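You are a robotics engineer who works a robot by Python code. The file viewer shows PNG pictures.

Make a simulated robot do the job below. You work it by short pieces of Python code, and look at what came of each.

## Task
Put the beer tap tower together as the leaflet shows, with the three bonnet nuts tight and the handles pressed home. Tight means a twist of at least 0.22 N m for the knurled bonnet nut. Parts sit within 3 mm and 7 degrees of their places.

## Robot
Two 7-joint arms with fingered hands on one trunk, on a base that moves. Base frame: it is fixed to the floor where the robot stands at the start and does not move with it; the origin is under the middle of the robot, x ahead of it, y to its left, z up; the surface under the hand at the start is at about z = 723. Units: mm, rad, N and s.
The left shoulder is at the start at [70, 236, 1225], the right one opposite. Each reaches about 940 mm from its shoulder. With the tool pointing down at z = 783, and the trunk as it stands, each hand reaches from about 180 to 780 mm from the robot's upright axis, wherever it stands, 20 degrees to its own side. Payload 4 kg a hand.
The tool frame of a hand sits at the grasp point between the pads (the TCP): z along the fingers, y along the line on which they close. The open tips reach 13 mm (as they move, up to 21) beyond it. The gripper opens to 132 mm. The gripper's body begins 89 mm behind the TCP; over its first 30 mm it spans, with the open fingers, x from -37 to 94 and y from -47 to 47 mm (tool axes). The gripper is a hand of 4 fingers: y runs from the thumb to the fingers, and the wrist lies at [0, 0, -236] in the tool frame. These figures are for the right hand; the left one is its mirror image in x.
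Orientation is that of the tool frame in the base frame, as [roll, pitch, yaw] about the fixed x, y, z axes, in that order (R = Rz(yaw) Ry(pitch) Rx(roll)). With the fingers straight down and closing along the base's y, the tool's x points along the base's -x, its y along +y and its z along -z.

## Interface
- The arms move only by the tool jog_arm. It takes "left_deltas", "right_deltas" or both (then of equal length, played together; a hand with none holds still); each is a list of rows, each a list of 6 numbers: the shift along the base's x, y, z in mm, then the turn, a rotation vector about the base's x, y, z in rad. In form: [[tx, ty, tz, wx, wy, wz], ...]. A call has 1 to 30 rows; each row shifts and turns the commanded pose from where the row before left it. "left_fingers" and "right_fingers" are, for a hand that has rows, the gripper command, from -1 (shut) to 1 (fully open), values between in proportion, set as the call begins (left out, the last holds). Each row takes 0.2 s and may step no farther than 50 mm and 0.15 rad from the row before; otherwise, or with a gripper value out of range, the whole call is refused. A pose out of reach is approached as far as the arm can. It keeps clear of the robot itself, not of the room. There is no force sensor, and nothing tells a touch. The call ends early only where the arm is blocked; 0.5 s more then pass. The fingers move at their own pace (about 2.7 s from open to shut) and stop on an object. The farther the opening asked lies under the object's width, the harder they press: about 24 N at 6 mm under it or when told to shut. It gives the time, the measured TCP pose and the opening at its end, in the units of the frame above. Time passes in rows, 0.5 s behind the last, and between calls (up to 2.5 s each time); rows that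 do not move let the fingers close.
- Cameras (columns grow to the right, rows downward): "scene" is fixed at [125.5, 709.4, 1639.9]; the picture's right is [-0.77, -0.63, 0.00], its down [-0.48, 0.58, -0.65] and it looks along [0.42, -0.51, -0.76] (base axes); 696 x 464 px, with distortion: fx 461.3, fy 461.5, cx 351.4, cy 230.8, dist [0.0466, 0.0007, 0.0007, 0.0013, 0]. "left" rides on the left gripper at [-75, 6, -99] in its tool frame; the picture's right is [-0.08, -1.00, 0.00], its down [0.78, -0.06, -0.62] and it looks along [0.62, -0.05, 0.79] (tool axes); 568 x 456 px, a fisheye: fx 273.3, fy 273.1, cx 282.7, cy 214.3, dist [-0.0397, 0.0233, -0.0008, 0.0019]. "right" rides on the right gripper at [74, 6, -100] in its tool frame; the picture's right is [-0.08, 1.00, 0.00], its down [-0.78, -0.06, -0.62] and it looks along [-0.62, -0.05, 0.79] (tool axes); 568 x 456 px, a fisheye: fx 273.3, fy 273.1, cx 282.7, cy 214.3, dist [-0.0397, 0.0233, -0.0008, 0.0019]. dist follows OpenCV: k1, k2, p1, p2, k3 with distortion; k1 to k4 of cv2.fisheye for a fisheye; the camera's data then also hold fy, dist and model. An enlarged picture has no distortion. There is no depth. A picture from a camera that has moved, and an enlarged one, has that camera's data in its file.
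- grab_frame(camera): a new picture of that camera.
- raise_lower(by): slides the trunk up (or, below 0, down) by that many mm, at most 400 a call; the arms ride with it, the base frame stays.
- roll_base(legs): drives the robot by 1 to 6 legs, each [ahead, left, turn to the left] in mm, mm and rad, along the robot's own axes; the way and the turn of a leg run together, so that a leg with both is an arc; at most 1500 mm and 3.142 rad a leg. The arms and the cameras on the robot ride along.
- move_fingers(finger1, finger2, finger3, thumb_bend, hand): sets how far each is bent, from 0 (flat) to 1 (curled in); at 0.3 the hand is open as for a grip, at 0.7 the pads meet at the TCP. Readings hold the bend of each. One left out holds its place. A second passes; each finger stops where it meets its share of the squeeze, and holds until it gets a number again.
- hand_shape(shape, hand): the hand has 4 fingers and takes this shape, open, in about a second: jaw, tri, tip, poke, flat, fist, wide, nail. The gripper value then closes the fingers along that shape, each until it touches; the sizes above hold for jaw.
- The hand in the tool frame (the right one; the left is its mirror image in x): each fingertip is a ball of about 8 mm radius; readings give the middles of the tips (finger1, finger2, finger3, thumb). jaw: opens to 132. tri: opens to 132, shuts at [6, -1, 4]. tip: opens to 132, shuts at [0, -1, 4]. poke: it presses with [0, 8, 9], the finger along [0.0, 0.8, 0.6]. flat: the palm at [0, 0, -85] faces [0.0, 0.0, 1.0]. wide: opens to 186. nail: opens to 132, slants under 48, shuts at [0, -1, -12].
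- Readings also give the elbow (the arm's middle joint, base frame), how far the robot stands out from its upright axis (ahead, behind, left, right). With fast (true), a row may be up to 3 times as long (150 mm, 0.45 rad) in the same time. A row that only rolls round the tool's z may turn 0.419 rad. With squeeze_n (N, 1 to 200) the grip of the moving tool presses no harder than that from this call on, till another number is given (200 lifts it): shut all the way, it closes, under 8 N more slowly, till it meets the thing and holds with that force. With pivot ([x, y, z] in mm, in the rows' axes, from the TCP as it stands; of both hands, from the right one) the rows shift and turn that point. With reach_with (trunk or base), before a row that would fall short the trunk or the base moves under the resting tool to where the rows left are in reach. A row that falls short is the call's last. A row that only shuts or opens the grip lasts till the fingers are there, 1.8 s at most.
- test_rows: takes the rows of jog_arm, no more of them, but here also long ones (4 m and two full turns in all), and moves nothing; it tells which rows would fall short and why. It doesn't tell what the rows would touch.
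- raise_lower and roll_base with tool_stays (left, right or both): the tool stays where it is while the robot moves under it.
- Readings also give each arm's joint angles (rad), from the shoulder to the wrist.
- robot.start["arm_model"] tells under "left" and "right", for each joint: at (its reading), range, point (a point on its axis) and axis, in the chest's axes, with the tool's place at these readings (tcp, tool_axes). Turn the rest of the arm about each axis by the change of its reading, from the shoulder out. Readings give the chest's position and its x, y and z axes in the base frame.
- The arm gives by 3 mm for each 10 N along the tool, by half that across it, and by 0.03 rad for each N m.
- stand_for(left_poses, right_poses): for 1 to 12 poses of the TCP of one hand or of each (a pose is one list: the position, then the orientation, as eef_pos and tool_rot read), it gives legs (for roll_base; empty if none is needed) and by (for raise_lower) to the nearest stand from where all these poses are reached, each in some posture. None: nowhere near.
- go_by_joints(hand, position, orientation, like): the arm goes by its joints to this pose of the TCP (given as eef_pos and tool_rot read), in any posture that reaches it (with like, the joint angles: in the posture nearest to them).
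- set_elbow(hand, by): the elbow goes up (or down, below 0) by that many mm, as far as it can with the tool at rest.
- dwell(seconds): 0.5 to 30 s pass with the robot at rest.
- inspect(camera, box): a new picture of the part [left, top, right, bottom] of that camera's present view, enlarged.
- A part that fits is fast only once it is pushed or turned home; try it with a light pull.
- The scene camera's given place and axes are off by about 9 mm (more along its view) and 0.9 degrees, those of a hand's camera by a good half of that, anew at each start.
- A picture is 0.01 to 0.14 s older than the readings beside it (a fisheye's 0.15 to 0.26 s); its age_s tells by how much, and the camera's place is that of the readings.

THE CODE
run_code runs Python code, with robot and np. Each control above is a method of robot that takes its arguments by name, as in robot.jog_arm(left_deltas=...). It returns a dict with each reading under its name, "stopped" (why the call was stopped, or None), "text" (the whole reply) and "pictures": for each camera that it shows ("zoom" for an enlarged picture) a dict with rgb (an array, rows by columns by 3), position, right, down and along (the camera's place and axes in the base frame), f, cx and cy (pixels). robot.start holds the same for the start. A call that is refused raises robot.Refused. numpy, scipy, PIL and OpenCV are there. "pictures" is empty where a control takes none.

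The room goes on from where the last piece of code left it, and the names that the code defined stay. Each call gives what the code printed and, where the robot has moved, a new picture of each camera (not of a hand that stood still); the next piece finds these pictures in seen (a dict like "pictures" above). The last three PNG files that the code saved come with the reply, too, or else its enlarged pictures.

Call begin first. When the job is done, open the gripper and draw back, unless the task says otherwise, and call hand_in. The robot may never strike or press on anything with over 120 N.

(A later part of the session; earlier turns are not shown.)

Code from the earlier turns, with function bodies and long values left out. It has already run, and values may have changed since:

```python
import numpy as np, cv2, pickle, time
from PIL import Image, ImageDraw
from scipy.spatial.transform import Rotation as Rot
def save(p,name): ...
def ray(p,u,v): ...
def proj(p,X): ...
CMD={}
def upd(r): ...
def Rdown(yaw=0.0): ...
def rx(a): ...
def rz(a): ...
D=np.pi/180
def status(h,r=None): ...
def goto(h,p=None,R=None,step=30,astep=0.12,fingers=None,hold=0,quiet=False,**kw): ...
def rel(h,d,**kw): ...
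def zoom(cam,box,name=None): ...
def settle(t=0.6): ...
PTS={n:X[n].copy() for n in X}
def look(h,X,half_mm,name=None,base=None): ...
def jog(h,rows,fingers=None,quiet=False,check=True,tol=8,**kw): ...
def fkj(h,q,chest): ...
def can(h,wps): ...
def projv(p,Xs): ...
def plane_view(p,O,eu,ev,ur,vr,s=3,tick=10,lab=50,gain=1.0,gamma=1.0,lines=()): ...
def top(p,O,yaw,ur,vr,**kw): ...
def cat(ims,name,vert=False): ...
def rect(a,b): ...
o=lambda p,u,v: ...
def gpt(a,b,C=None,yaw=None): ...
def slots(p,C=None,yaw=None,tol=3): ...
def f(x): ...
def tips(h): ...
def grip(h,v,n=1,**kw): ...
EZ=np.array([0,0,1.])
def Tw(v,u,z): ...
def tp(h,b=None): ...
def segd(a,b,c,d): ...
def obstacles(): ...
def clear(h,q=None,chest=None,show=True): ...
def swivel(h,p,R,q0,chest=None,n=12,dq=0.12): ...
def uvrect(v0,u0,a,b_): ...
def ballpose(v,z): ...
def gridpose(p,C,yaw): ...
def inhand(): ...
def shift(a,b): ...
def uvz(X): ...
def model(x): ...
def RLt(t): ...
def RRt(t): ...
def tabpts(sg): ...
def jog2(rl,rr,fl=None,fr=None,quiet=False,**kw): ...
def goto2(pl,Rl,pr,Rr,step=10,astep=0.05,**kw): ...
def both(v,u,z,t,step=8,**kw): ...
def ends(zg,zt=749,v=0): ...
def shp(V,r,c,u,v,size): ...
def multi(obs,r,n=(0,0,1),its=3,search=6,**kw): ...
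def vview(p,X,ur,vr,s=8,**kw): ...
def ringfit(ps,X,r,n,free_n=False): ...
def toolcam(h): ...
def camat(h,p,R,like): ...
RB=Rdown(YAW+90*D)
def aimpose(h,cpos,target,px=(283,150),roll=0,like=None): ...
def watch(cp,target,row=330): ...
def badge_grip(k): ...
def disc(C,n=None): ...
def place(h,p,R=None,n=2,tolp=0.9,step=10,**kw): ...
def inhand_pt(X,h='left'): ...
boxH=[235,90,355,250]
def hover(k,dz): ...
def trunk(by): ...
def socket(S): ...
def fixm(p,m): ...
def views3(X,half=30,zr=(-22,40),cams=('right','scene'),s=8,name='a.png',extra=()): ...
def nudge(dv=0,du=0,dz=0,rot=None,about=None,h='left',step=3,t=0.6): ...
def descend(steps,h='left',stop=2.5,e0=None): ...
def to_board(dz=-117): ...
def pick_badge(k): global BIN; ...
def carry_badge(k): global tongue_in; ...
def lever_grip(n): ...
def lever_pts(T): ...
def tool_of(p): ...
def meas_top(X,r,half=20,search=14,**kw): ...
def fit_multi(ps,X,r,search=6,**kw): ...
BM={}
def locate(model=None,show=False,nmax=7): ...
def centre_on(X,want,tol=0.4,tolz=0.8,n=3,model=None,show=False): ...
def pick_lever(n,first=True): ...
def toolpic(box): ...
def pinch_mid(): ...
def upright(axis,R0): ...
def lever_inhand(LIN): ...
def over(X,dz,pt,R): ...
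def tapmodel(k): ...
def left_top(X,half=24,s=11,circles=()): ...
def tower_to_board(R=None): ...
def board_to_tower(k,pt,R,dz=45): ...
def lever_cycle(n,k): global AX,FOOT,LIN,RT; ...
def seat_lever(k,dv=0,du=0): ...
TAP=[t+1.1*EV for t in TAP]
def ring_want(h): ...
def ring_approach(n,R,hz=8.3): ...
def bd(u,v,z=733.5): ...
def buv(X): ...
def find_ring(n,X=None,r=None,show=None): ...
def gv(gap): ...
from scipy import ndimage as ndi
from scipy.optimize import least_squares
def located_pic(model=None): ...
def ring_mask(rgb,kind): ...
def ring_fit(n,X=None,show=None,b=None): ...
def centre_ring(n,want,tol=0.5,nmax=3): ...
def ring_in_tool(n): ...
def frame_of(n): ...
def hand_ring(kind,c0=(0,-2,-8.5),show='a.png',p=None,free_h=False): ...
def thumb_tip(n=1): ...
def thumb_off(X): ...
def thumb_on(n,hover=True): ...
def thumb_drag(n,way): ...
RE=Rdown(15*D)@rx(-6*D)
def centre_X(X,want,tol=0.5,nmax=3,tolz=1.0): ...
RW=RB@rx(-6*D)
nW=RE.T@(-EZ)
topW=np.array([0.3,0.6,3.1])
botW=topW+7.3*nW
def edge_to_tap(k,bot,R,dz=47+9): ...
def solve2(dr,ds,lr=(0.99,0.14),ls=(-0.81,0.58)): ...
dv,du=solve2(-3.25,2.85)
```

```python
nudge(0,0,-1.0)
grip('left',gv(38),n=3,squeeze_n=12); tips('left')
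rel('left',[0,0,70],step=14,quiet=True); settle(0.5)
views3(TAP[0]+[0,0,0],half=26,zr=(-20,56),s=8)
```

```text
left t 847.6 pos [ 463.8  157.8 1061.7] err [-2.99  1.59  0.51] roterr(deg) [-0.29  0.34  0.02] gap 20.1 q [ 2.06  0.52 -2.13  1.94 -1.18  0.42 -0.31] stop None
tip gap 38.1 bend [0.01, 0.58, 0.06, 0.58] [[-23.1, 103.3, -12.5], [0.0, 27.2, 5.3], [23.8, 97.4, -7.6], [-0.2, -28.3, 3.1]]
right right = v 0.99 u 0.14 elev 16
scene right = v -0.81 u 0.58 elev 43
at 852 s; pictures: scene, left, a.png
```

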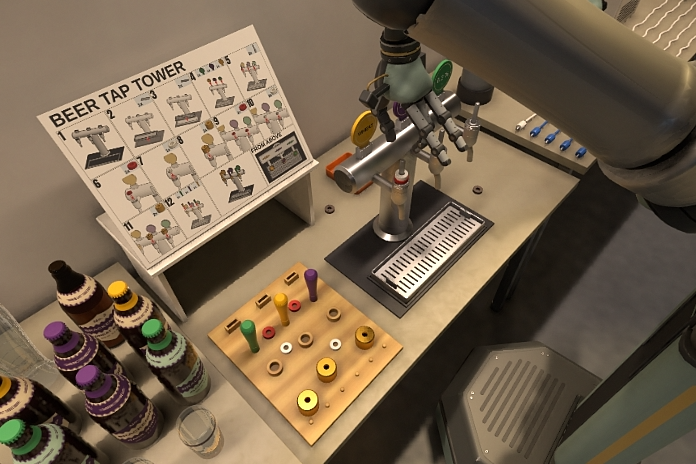

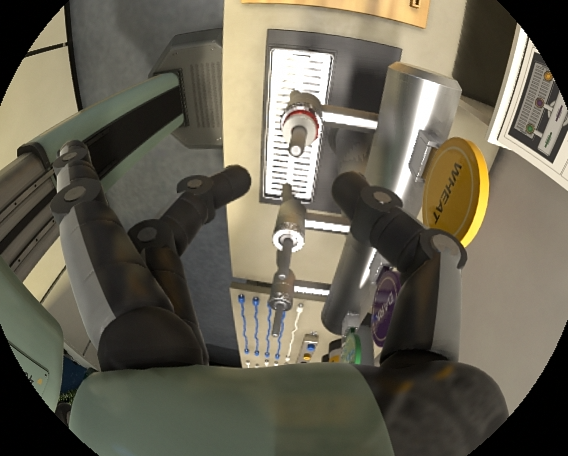

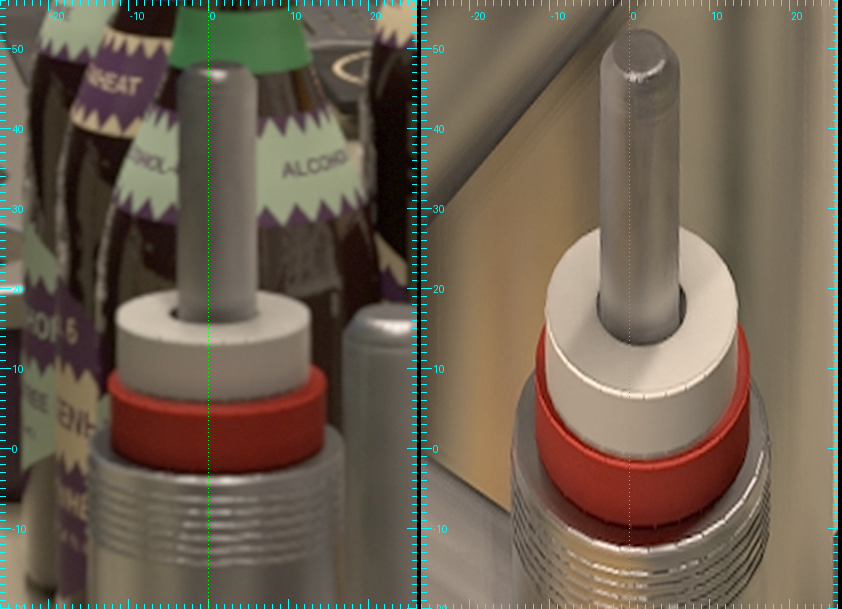

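```python
tower_to_board(RB)
upd(robot.hand_shape(shape='jaw',hand='left'))
X=PTS['N3']; wantN=np.array([0,-1,4.3-11.5]); gp=X-RB@wantN
goto('left',gp+[0,0,75],RB,fingers=gv(56),quiet=True); goto('left',gp+[0,0,32],RB,quiet=True); settle(0.6); status('left'); tips('left')
save(zoom('scene',[60,120,250,250]),'a.png')
```

```text
left t 856.1 pos [476.5 405.4 980.6] err [-3.5  5.4  0.6] roterr(deg) [0.06 0.03 0.25] gap 38.1 q [ 2.01  1.09 -2.31  1.84 -1.19  0.1  -0.95] stop None
left t 861.0 pos [400.7 335.3 787.1] err [-2.54  1.04 -0.22] roterr(deg) [0.01 0.15 0.08] gap 55.2 q [ 1.39  1.   -2.16  1.84 -0.87 -0.28 -0.88] stop None
jaw gap 55.2 bend [0.53, 0.53, 0.53, 0.53] [[-22.8, 35.3, 5.6], [-0.3, 35.8, 5.3], [22.7, 35.3, 5.1], [0.1, -36.9, 3.6]]
at 861 s; pictures: scene, left, a.png
```

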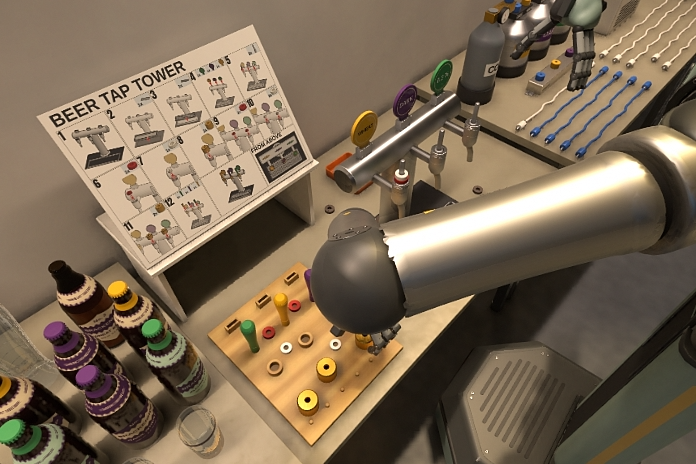

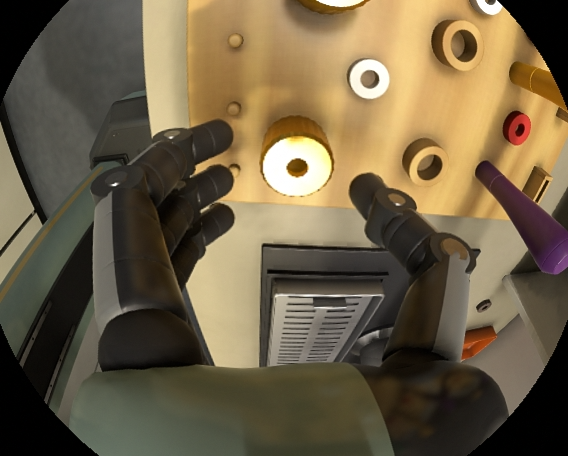

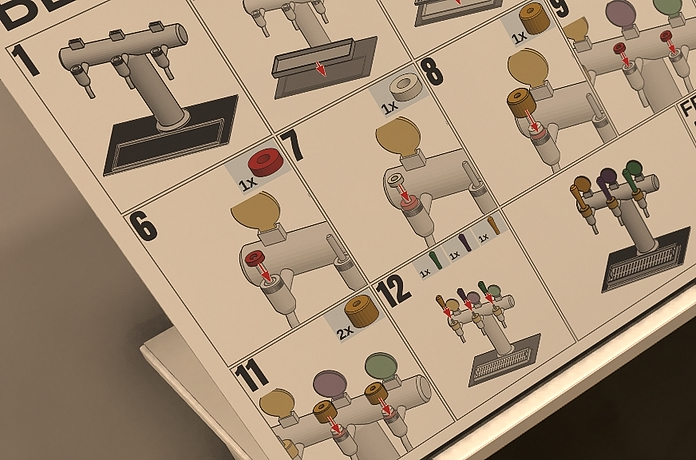

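```python
X=PTS['N3']
t=centre_X(X,wantN+[0,0,32-0],nmax=2)
rel('left',[0,0,-(t[2]-wantN[2])+3],step=8,quiet=True); settle(0.5)
t=centre_X(X,wantN,nmax=3,tol=0.4)
grip('left',-1,n=3,squeeze_n=12); settle(1.0); tips('left')
save(zoom('left',[215,110,375,270]),'a.png')
```

```text
locate [('N3', 0.0)] shift [ 0.13  0.04 -0.02] [ 0.   -0.01  0.  ]
  in tool [ 1.59 -3.56 25.13]
  locate [('N3', 0.01)] shift [-0.13  0.35 -0.18] [ 0.02  0.01 -0.  ]
  in tool [ 0.34 -1.48 24.9 ]
  locate [('N3', 0.02)] shift [-0.47 -0.62  0.35] [-0.03  0.01 -0.01]
  in tool [ 0.6  -1.58 -5.41]
  locate [('N3', 0.01)] shift [-0.31  0.41 -0.29] [ 0.02  0.01 -0.01]
  in tool [-0.84 -0.76 -7.03]
  locate [('N3', 0.01)] shift [-0.22  0.11 -0.09] [ 0.01  0.01 -0.01]
  in tool [ 0.12 -1.12 -6.13]
jaw gap 27.8 bend [0.69, 0.6, 0.68, 0.58] [[-23.1, 9.2, 4.7], [0.1, 23.4, 4.9], [23.0, 11.7, 5.0], [0.2, -29.8, 3.1]]
at 869 s; pictures: scene, left, a.png
```

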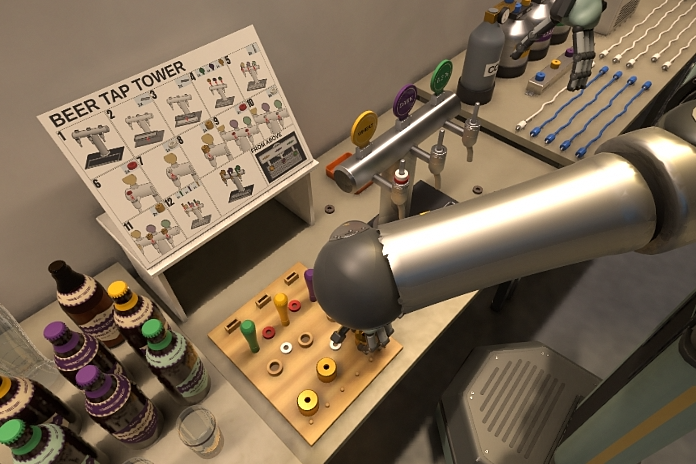

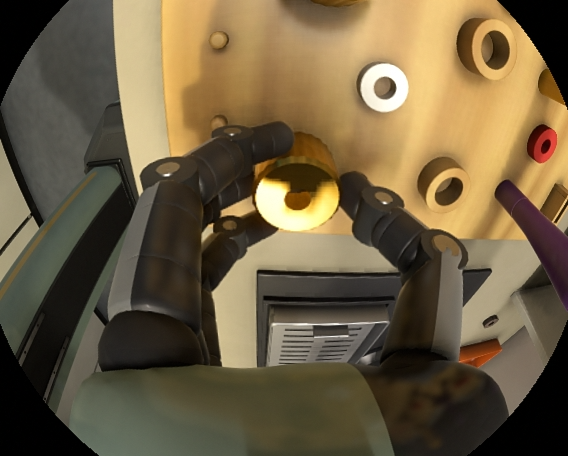

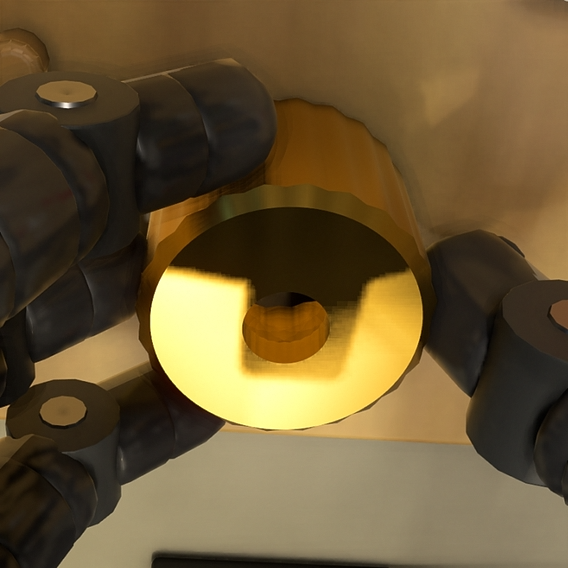

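```python
BM.pop('N3')
rel('left',[0,0,20],step=8,quiet=True); settle(0.5); tips('left')
def hand_nut(c0=(0,-2,-6.2),show='b.png',p=None,r=18.55,fixz=False):
    p=p or toolpic([245,150,349,254]); a=np.log(np.asarray(p['rgb'],float)+12); a=ndi.gaussian_filter(a,(1.2,1.2,0))
    x=np.r_[c0,0,0.]
    def pt(x,r,th):
        ex,ey,n=frame_of([x[3],x[4],1]); return x[:3]+r*(np.cos(th)*ex+np.sin(th)*ey)
    for sr in (1.3,0.9,0.6,0.4):
        ob=[]
        for rr,ths in ((r,np.arange(0,360,5)),(6.0,np.arange(0,360,15))):
            for th in ths*D:
                rs=np.linspace(rr-sr,rr+sr,41); uv=np.array([proj(p,pt(x,q,th)) for q in rs])
                v=np.array([ndi.map_coordinates(a[...,k],[uv[:,1],uv[:,0]],order=1,mode='nearest') for k in range(3)]); gr=np.linalg.norm(np.gradient(v,axis=1),axis=0); j=np.argmax(gr)
                if 0<j<40: ob.append((rr,uv[j],ray(p,*uv[j])))
        def res(x):
            ex,ey,n=frame_of([x[3],x[4],1]); out=[]
            for rr,uv,(o,dv) in ob:
                P=o+dv*((x[:3]-o)@n)/(dv@n); out.append(np.linalg.norm(P-x[:3])-rr)
            return np.r_[out,(x[2]-c0[2])*0.05]
        s=least_squares(res,x,loss='cauchy',f_scale=0.08); x=s.x
    ex,ey,n=frame_of([x[3],x[4],1]); print('  nut top',x[:3],'axis tilt deg',x[3:5]/D,'median res %.3f'%np.median(np.abs(s.fun)))
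    if show:
        im=Image.fromarray(np.asarray(p['rgb']).astype(np.uint8)); dr=ImageDraw.Draw(im)
        for rr in (r,6):
            for th in np.arange(0,360,6)*D: u,v=proj(p,pt(x,rr,th)); dr.ellipse([u-1,v-1,u+1,v+1],fill=(0,255,0))
        im.save(show)
    return x[:3],n
c,n=hand_nut(show='c.png')
botN=c+30*n; Rn=upright(n,RB)
goto('left',[420,330,900],RB,step=20,quiet=True); goto('left',[430,300,1135],Rn,step=25,quiet=True)
hv=over(TAP[0],47+8,botN,Rn); goto('left',[hv[0]-4,hv[1],1135],Rn,step=20,quiet=True); goto('left',hv,Rn,step=8,quiet=True); settle(0.6); status('left'); tips('left')
c,n=hand_nut(c0=c)
views3(TAP[0]+[0,0,47],half=30,zr=(-16,48),s=8)
```

```text
jaw gap 26.9 bend [0.7, 0.6, 0.68, 0.58] [[-23.1, 9.2, 4.7], [0.1, 23.4, 4.9], [22.5, 11.1, 4.6], [0.2, -29.8, 3.1]]
  nut top [ 0.48 -1.85 -6.61] axis tilt deg [-1.31 -0.5 ] median res 0.020
left t 878.9 pos [ 457.6  158.  1118.3] err [-2.22  1.51  0.7 ] roterr(deg) [-0.1   0.23  0.12] gap 26.6 q [ 2.16  0.62 -2.04  2.08 -1.22  0.38 -0.23] stop None
jaw gap 26.6 bend [0.69, 0.6, 0.68, 0.58] [[-23.1, 9.2, 4.7], [0.1, 23.4, 4.9], [22.5, 11.1, 4.6], [0.2, -29.8, 3.1]]
  nut top [ 0.45 -1.8  -6.43] axis tilt deg [-0.32 -0.78] median res 0.022
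right right = v 0.99 u 0.14 elev 11
scene right = v -0.81 u 0.58 elev 41
at 879 s; pictures: scene, left, c.png, b.png, a.png
```

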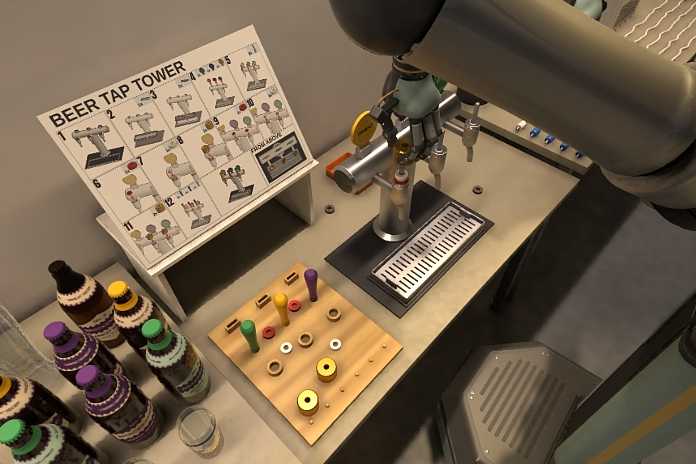

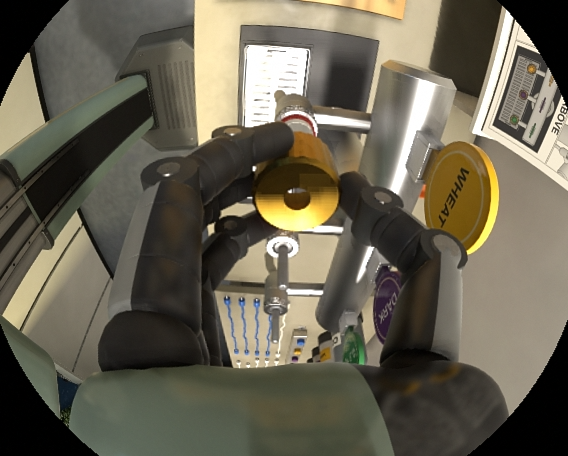

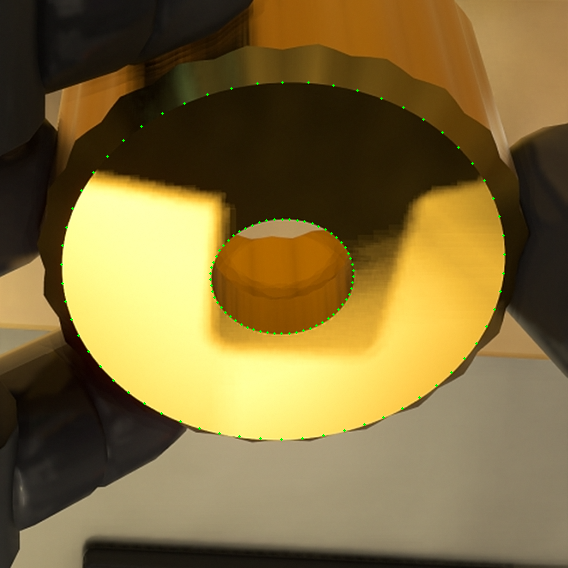

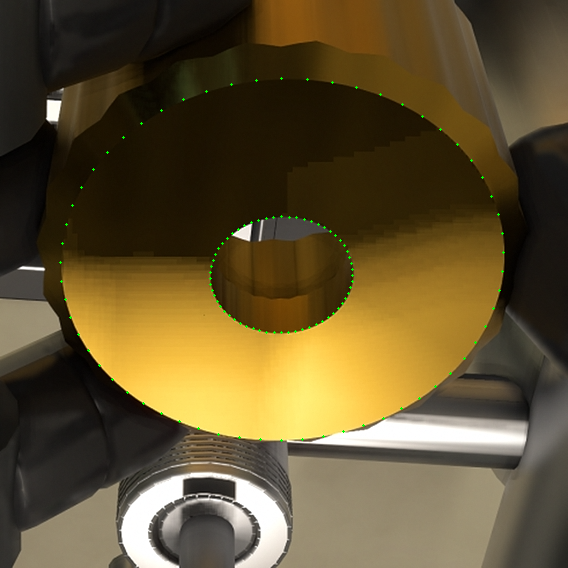

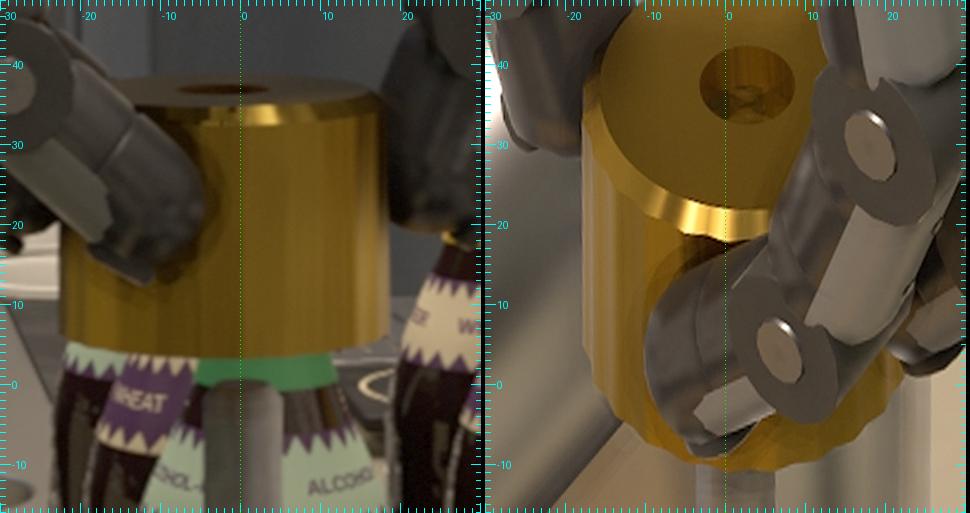

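```python
dv,du=solve2(-2.3,1.5)
botN=c+30*n
p,R=CMD['left']; a,Ra=tp('left'); ax=Ra@n; print('nut axis',ax/D)
w=np.cross(ax,-EZ)/D
nudge(dv,du,-14,rot=w,about=botN,step=5)
views3(TAP[0]+[0,0,47],half=28,zr=(-30,34),s=9)
```

```text
part is off by v -2.25 u -0.55
nut axis [  0.01  -1.07 -57.29]
left t 880.7 pos [ 459.1  157.2 1104.7] err [-2.92  1.88  1.09] roterr(deg) [-0.38  0.16  0.24] gap 26.2 q [ 2.14  0.6  -2.06  2.08 -1.21  0.35 -0.22] stop None
right right = v 0.99 u 0.14 elev 11
scene right = v -0.81 u 0.58 elev 41
at 881 s; pictures: scene, left, a.png
```

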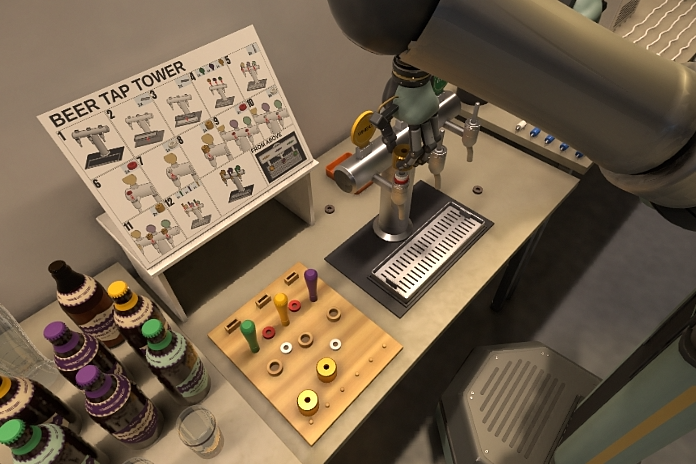

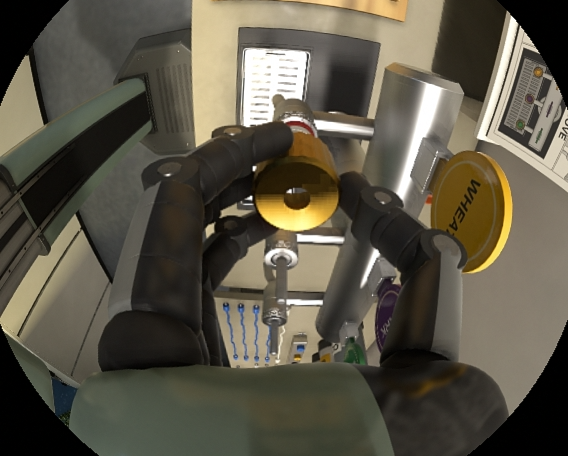

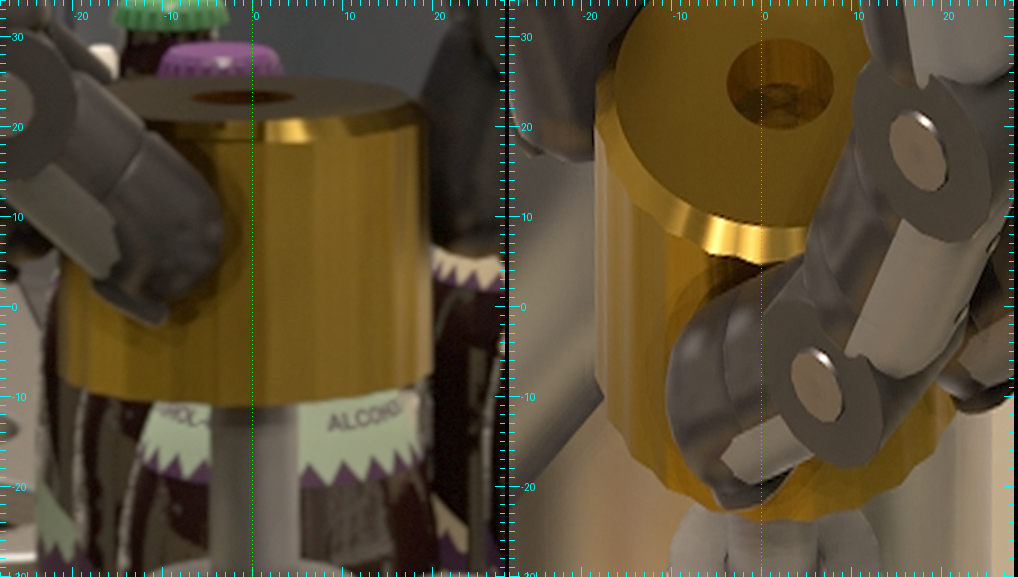

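```python
dv,du=solve2(-1.05,0.75)
nudge(dv,du,-10,step=4)
hit=descend([5,4,4,6,6]); print(hit); tips('left')
views3(TAP[0],half=28,zr=(-20,52),s=8)
```

```text
part is off by v -1.04 u -0.16
left t 882.1 pos [ 458.4  156.8 1093.9] err [-4.64  1.72  0.29] roterr(deg) [-0.38  0.16  0.24] gap 26.2 q [ 2.12  0.59 -2.06  2.08 -1.2   0.33 -0.22] stop None
  z 1089.4 lag -0.1 xy err [-2.88  0.4 ] gap 26.2
  z 1086.3 lag 0.8 xy err [-4.01  1.67] gap 26.2
  z 1081.9 lag 0.4 xy err [-2.85  2.15] gap 26.2
  z 1075.5 lag -0.0 xy err [-2.58  1.7 ] gap 26.2
  z 1069.4 lag -0.1 xy err [-3.02  2.1 ] gap 26.2
False
jaw gap 26.2 bend [0.69, 0.6, 0.68, 0.58] [[-22.7, 9.7, 6.1], [0.1, 23.4, 4.9], [22.5, 11.1, 4.6], [0.2, -29.8, 3.1]]
right right = v 0.99 u 0.14 elev 16
scene right = v -0.81 u 0.58 elev 43
at 889 s; pictures: scene, left, a.png
```

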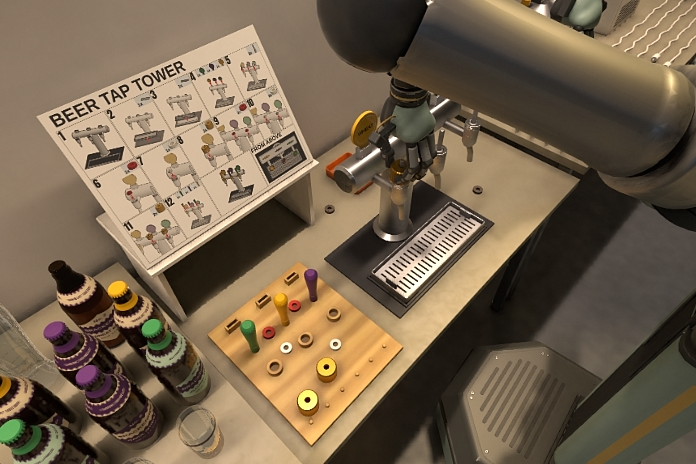

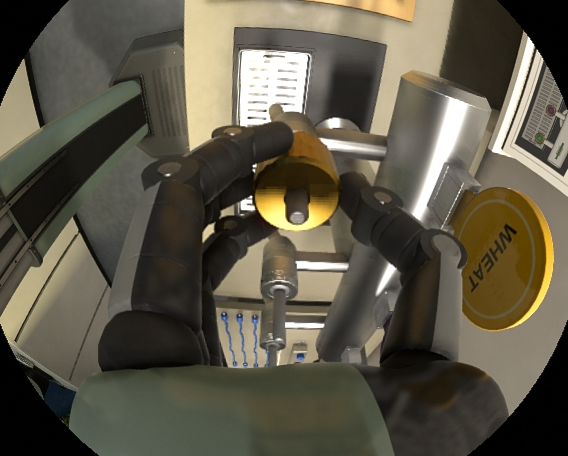

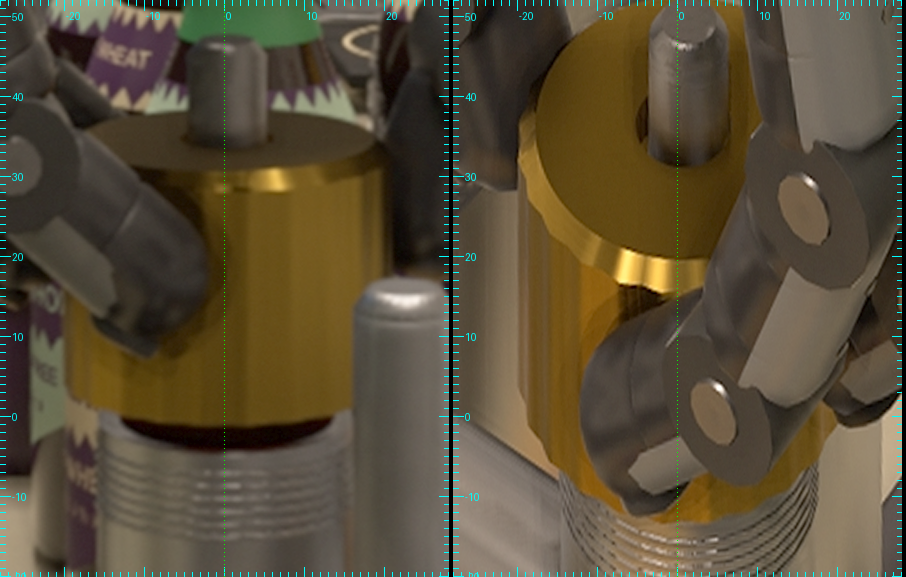

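```python
dv,du=solve2(0.25,-0.7)
nudge(dv,du,-2.5)
e0=np.mean([(tp('left')[0]-CMD['left'][0])[2],0.3])
hit=descend([2,1.5,1.5,1.5,1.5,1.5,1.5,1.5],stop=1.6,e0=0.4); print(hit); tips('left')
views3(TAP[0],half=28,zr=(-20,52),s=8)
```

```text
part is off by v 0.35 u -0.71
left t 889.9 pos [ 459.5  155.8 1066.1] err [-3.13  1.4  -0.01] roterr(deg) [-0.38  0.16  0.18] gap 26.2 q [ 2.06  0.59 -2.09  2.07 -1.17  0.26 -0.22] stop None
  z 1064.9 lag 0.4 xy err [-3.08  2.26] gap 26.2
  z 1063.4 lag 0.4 xy err [-3.37  2.01] gap 26.2
  z 1061.7 lag 0.2 xy err [-2.33  1.77] gap 26.2
  z 1059.0 lag -1.1 xy err [-2.28  2.04] gap 26.2
  z 1058.8 lag 0.2 xy err [-2.32  1.99] gap 26.2
  z 1058.5 lag 1.5 xy err [-2.4   1.98] gap 26.1
  z 1059.2 lag 3.6 xy err [-2.94  2.68] gap 26.1
True
jaw gap 26.1 bend [0.69, 0.61, 0.68, 0.58] [[-23.4, 9.0, 5.1], [0.1, 23.4, 4.9], [22.5, 11.1, 4.6], [0.2, -29.8, 3.1]]
right right = v 0.99 u 0.14 elev 16
scene right = v -0.81 u 0.58 elev 43
at 897 s; pictures: scene, left, a.png
```

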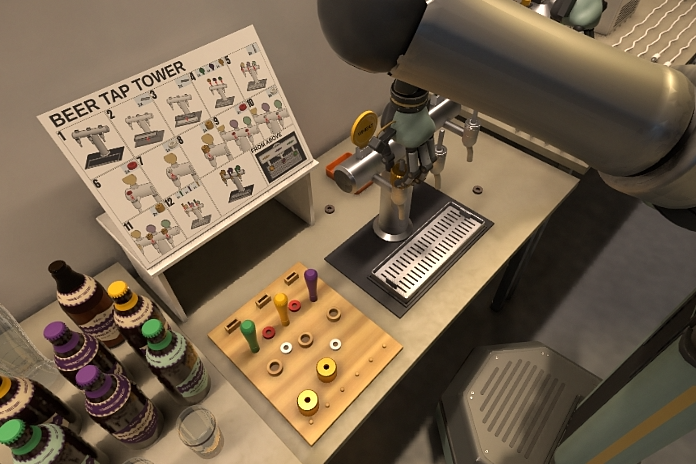

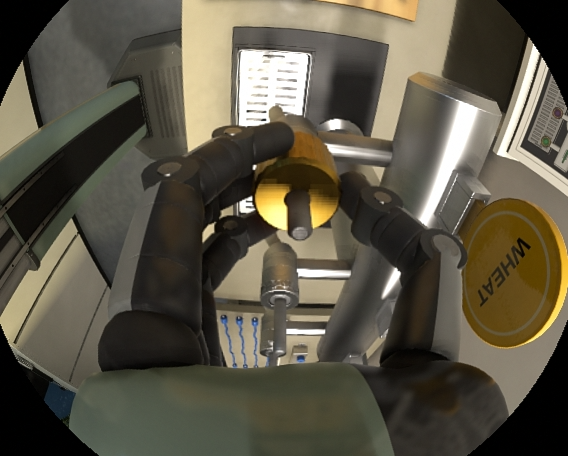

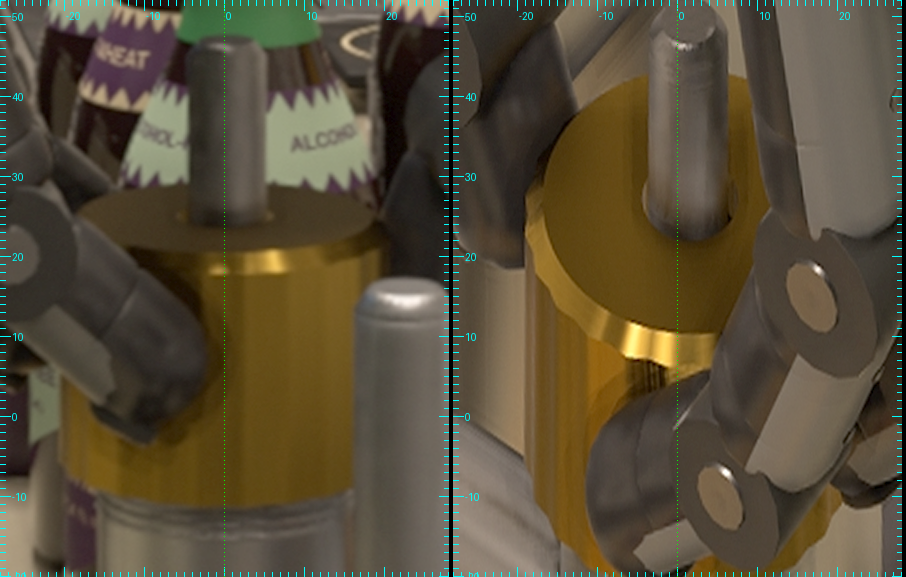

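```python
def yaw_of(R): return (np.arctan2(-R[1,0],-R[0,0])/D)%360
def turn(deg,c,dz=0,astep=0.12,h='left',**kw):
    """turn the hand about the upright axis through tool point c; + is anticlockwise from above"""
    p,R=CMD[h]; A=p+R@c; N=int(np.ceil(abs(deg*D)/astep)); rows=[]; last=p
    for i in range(1,N+1):
        q=A+rz(deg*D*i/N)@(p-A)+[0,0,dz*i/N]; rows.append(list(q-last)+[0,0,deg*D/N]); last=q
    for i in range(0,N,30): jog(h,rows[i:i+30],quiet=True,**kw)
def twist(h='left'):
    a,R=tp(h); e=Rot.from_matrix(R@CMD[h][1].T).as_rotvec()/D; return e
rel('left',[0,0,1.8],quiet=True); settle(0.5); status('left')
cN,nN=hand_nut(c0=c,show='b.png')
p,R=CMD['left']; A=p+R@cN
print([ (y,can('left',[(A+rz((y-85.5)*D)@(p-A),rz((y-85.5)*D)@R)])) for y in (45,150,200,230,250)])
turn(-40,cN,astep=0.08); settle(0.5); status('left'); tips('left'); clear('left')
hand_nut(c0=cN,show='c.png')
views3(TAP[0],half=28,zr=(-20,52),s=8)
```

```text
left t 897.9 pos [ 459.8  156.3 1059.2] err [-2.83  1.9   2.29] roterr(deg) [-0.26  0.15  0.18] gap 26.1 q [ 2.06  0.58 -2.11  2.06 -1.15  0.25 -0.22] stop None
  nut top [ 0.49 -1.7  -6.65] axis tilt deg [-0.42 -0.79] median res 0.021
[(45, True), (150, True), (200, True), (230, True), (250, True)]
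left t 900.7 pos [ 460.1  156.7 1058.9] err [-3.32  1.33  1.99] roterr(deg) [ 0.14  0.12 -0.04] gap 26.5 q [ 2.1   0.55 -2.16  2.06 -1.11  0.27 -0.91] stop None
jaw gap 26.5 bend [0.69, 0.61, 0.68, 0.58] [[-22.7, 8.9, 6.6], [0.1, 23.4, 4.9], [22.5, 11.1, 4.6], [0.2, -29.8, 3.1]]
  clear left [(37, 'cam', 'badge0'), (40, 'hand', 'badge0'), (42, 'hand', 'tap0')] elbow [ 348.  388. 1488.]
  nut top [ 0.47 -1.69 -6.71] axis tilt deg [ 0.01 -0.9 ] median res 0.020
right right = v 0.99 u 0.14 elev 16
scene right = v -0.81 u 0.58 elev 43
at 901 s; pictures: scene, left, b.png, c.png, a.png
```

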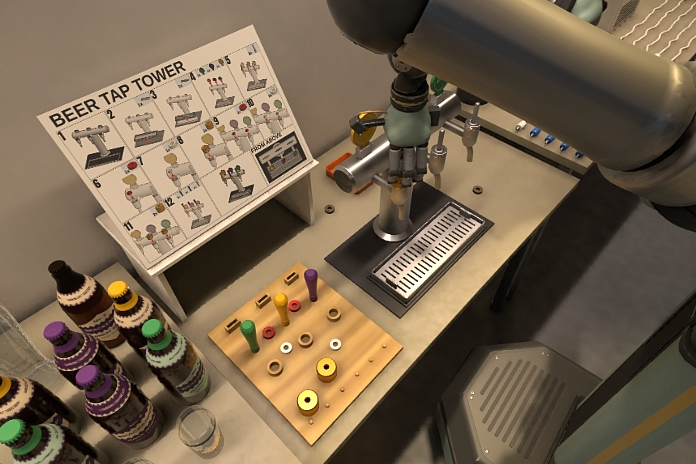

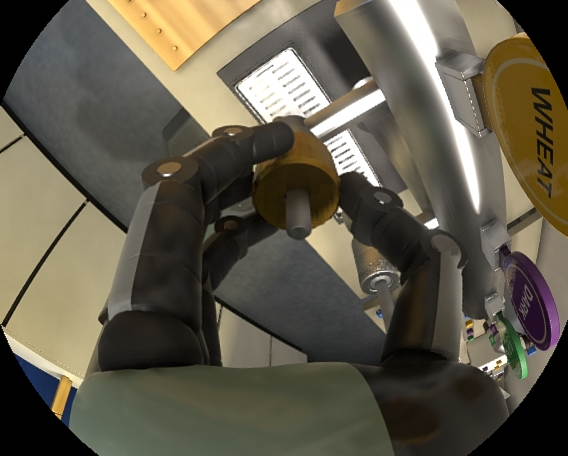

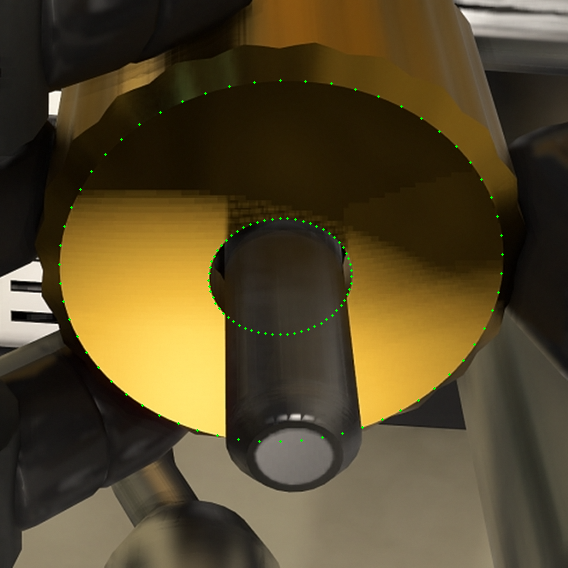

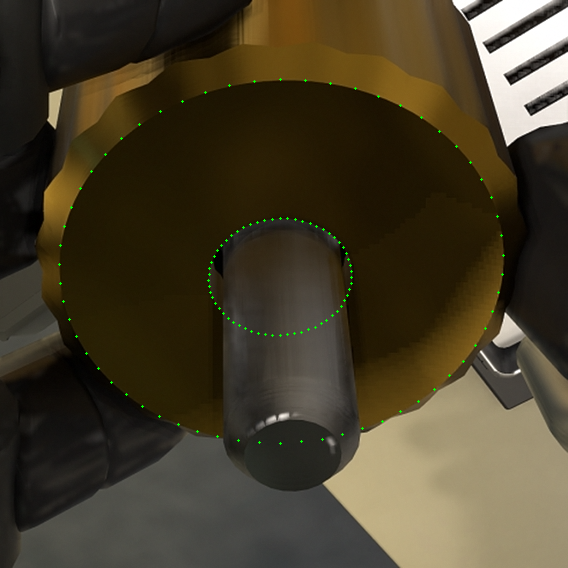

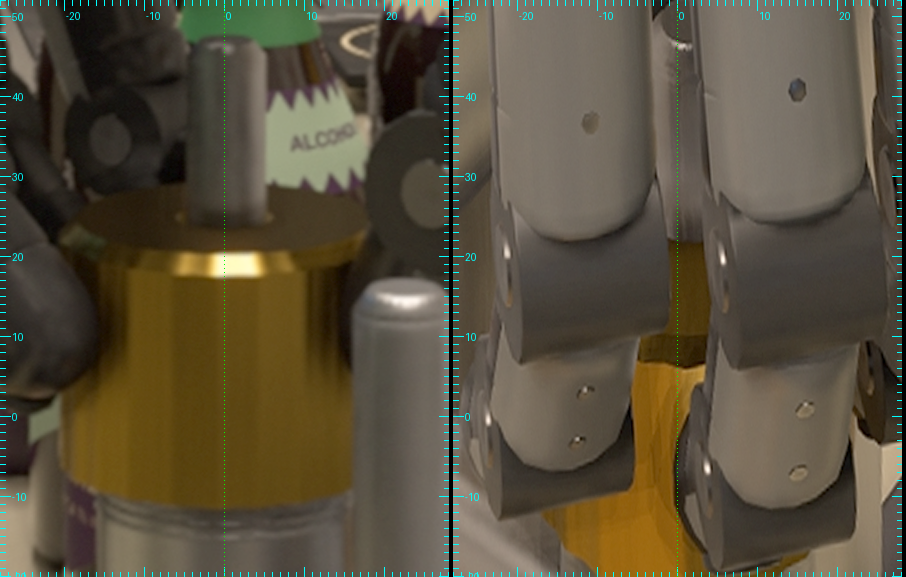

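```python
def nut_state(c0=None,show=None):
    """nut in the tool frame, lever protrusion and knurl phase, from the left camera"""
    p=toolpic([245,150,349,254]); c,n=hand_nut(c0=cN if c0 is None else c0,show=None,p=p); ex,ey,n=frame_of(n)
    a=ndi.gaussian_filter(np.log(np.asarray(p['rgb'],float)+12),(1.2,1.2,0))
    def grad(P):
        uv=np.array([proj(p,q) for q in P]); v=np.array([ndi.map_coordinates(a[...,k],[uv[:,1],uv[:,0]],order=1,mode='nearest') for k in range(3)]); return v
    # knurl: lower edge of the chamfer on the near side
    ths=np.arange(140,215,0.5); rr=[]
    for th in ths*D:
        rs=np.linspace(19.3,21.4,30); v=grad([c+q*(np.cos(th)*ex+np.sin(th)*ey)+2.2*n for q in rs]); g=np.linalg.norm(np.gradient(v,axis=1),axis=0); rr.append(rs[np.argmax(g)])
    rr=np.array(rr); rr=np.clip(rr-np.median(rr),-.6,.6); z=(rr*np.exp(1j*24*ths*D)).mean(); ph=np.angle(z)/D/24
    if show: save(p,show)
    return dict(c=c,n=n,ph=ph,amp=abs(z),p=p)
def nut_side(k):
    p=look('right',TAP[k]+[0,0,15],40); d=TAP[k]-p['position']; d[2]=0; d/=np.linalg.norm(d)
    return plane_view(p,TAP[k],np.cross(d,EZ),EZ,(-24,24),(-20,52),s=7,tick=1,lab=10,gamma=.7)
def regrip(to_yaw,sq=12,dz=0):
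    grip('left',gv(54),n=2,squeeze_n=max(sq,12)); 
    turn(to_yaw-yaw_of(CMD['left'][1]),cN,dz=dz,astep=0.148); settle(0.4)
    grip('left',-1,n=3,squeeze_n=sq); settle(0.6); tips('left')
def stroke(parts,dz_per=1.5,astep=0.1):
    out=[]
    for d_ in parts:
        turn(-d_,cN,dz=-dz_per*d_/360,astep=astep); settle(0.5); s=nut_state(); a,R=tp('left')
        print('yaw %.0f twist %.2f z %.1f lag %.1f xy'%(yaw_of(CMD['left'][1]),twist()[2],a[2],(a-CMD['left'][0])[2]),(a-CMD['left'][0])[:2],'knurl %.1f (%.2f)'%(s['ph'],s['amp'])); out.append(s['p'])
    return out
s=nut_state(); print(s['ph'],s['amp']); i0=nut_side(0)
regrip(240,dz=1.5); clear('left'); status('left'); s=nut_state(); print(s['ph'],s['amp'],twist())
rel('left',[0,0,-1.2],quiet=True)
o=stroke([45,50,50,50]); cat([i0,nut_side(0),s['p'],o[-1]],'a.png')
```

```text
nut top [ 0.43 -1.68 -6.76] axis tilt deg [-0.18 -0.9 ] median res 0.028
1.027478730724868 0.11914876657082625
Traceback (most recent call last):
  File "code153", line 28, in <module>
    regrip(240,dz=1.5); clear('left'); status('left'); s=nut_state(); print(s['ph'],s['amp'],twist())
    ~~~~~~^^^^^^^^^^^^
  File "code153", line 19, in regrip
    turn(to_yaw-yaw_of(CMD['left'][1]),cN,dz=dz,astep=0.148); settle(0.4)
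                                                              ~~~~~~^^^^^
  File "code12", line 3, in settle
    return upd(robot.dwell(seconds=t))
               ~~~~~~~~~~~^^^^^^^^^^^
Refused: 0.4 is not a number from 0.5 to 30
at 908 s; pictures: scene, left, 2565_zoom.png, 2567_zoom.png
```

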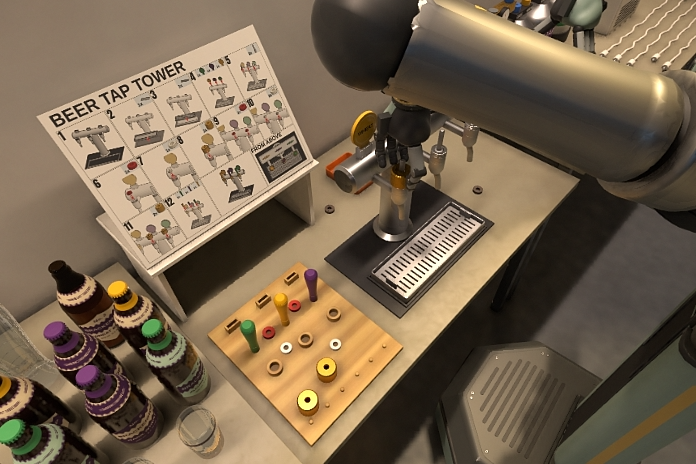

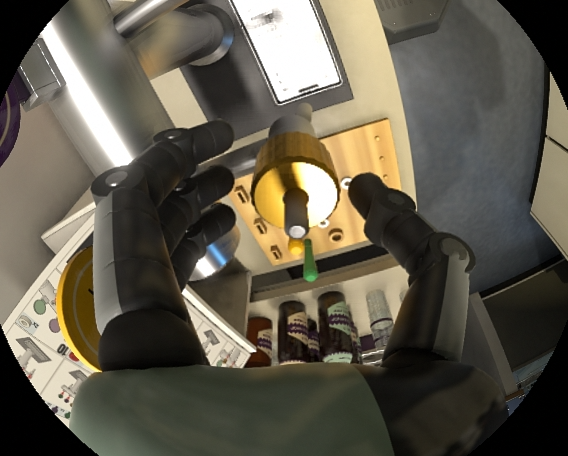

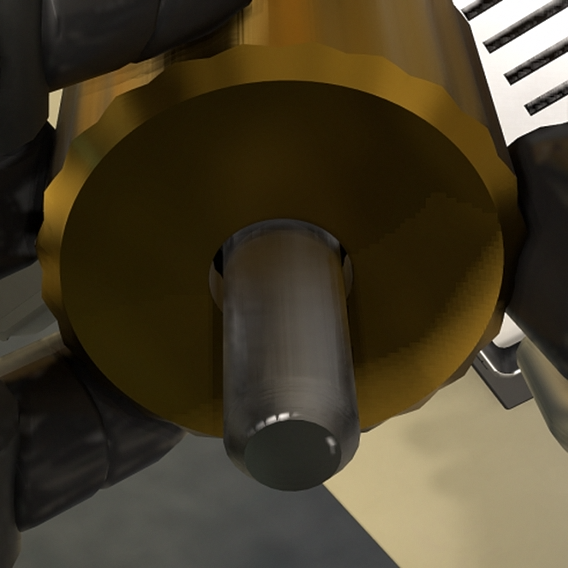

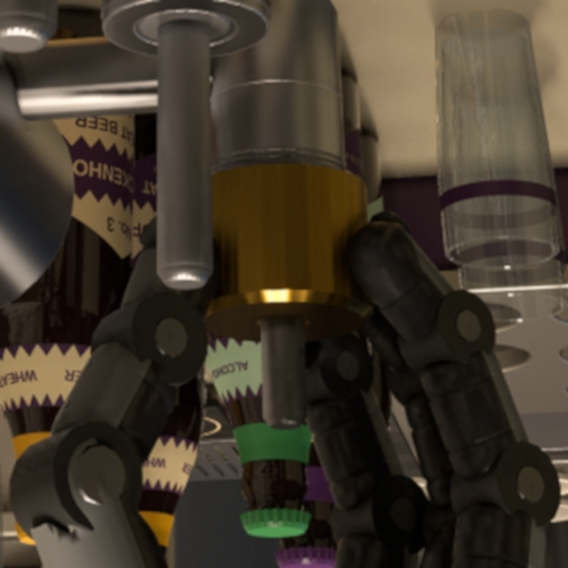

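```python
def find_nut():
    best=None
    c,n=hand_nut(c0=cN,show=None)
    for i in range(2): c,n=hand_nut(c0=c,show=None)
    return c,n
def recentre(tol=0.6):
    for i in range(2):
        c,n=find_nut(); e=c-cN
        if np.abs(e[:2]).max()<tol and abs(e[2])<1.2: break
        if np.abs(e).max()>5: raise RuntimeError('nut far off')
        rel('left',0.85*(CMD['left'][1]@e),quiet=True); settle(0.5)
def regrip(to_yaw,sq=12,dz=0):
    grip('left',gv(54),n=2,squeeze_n=max(sq,12)); 
    turn(to_yaw-yaw_of(CMD['left'][1]),cN,dz=dz,astep=0.148); settle(0.5); recentre()
    grip('left',-1,n=3,squeeze_n=sq); settle(0.6); tips('left')
settle(0.5); status('left'); clear('left')
c,n=find_nut(); hand_nut(c0=c,show='b.png')
```

```text
left t 908.1 pos [ 462.8  153.8 1060.1] err [-2.85  1.28  1.69] roterr(deg) [0.12 0.12 0.28] gap 54.5 q [ 1.99  0.59 -2.01  2.06 -1.23  0.2   2.48] stop None
  clear left [(41, 'hand', 'badge0'), (42, 'hand', 'tap0'), (68, 'cam', 'tap1')] elbow [ 353.  404. 1458.]
  nut top [ 0.87 -1.63 -6.08] axis tilt deg [-0.26 -0.48] median res 0.016
  nut top [ 0.85 -1.63 -6.1 ] axis tilt deg [-0.33 -0.48] median res 0.014
  nut top [ 0.86 -1.63 -6.1 ] axis tilt deg [-0.32 -0.45] median res 0.017
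  nut top [ 0.85 -1.63 -6.11] axis tilt deg [-0.34 -0.47] median res 0.016
at 908 s; pictures: scene, b.png
```

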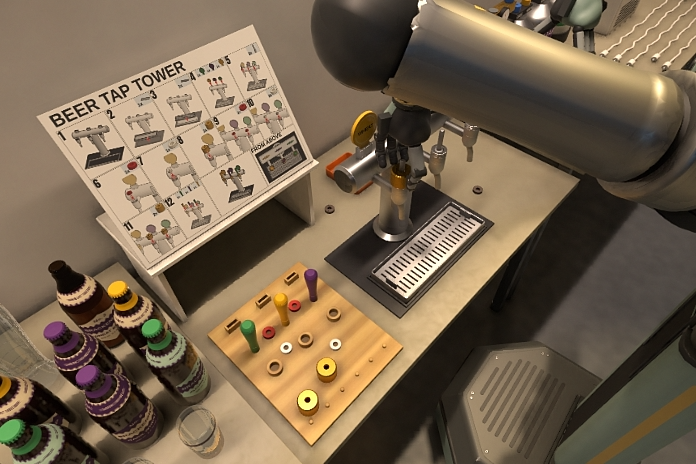

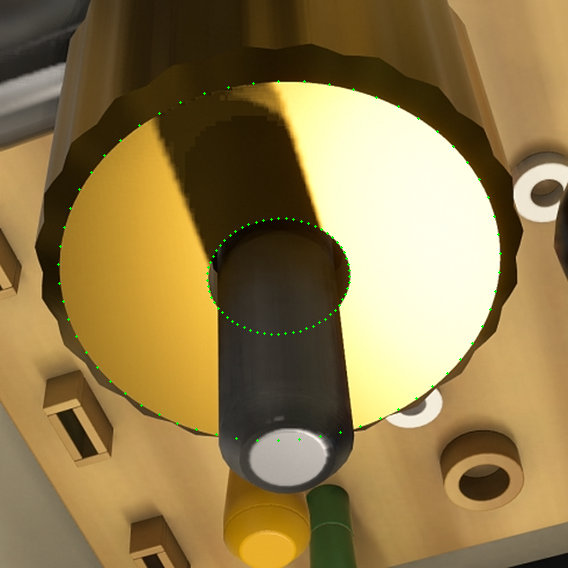

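```python
grip('left',-1,n=3,squeeze_n=12); settle(0.6); tips('left')
s=nut_state(); print(s['ph'],s['amp'],twist())
rel('left',[0,0,-1.2],quiet=True)
o=stroke([45,50,50,50]); cat([i0,nut_side(0),s['p'],o[-1]],'a.png')
```

```text
jaw gap 29.5 bend [0.68, 0.6, 0.67, 0.58] [[-23.5, 11.5, 5.4], [0.4, 25.2, 5.0], [22.3, 13.5, 5.3], [0.1, -30.1, 3.9]]
  nut top [ 0.81 -1.84 -6.38] axis tilt deg [-0.22 -0.38] median res 0.018
0.9515846472290869 0.11834898820486044 [0.11 0.13 0.29]
  nut top [ 0.85 -1.64 -6.49] axis tilt deg [-0.21 -0.48] median res 0.023
yaw 195 twist 0.05 z 1059.2 lag 2.2 xy [-3.18  2.3 ] knurl -1.1 (0.12)
  nut top [ 0.88 -1.58 -6.32] axis tilt deg [-0.46 -0.75] median res 0.021
yaw 145 twist 0.36 z 1058.6 lag 1.8 xy [-3.64  2.71] knurl -1.7 (0.13)
  nut top [ 0.59 -1.55 -6.38] axis tilt deg [-0.21 -0.8 ] median res 0.022
yaw 95 twist 0.15 z 1058.7 lag 2.1 xy [-2.93  2.27] knurl -2.7 (0.12)
  nut top [ 0.52 -1.47 -6.32] axis tilt deg [-0.21 -0.92] median res 0.023
yaw 45 twist -0.16 z 1058.3 lag 1.9 xy [-3.49  1.46] knurl -2.9 (0.13)
at 922 s; pictures: scene, left, a.png
```

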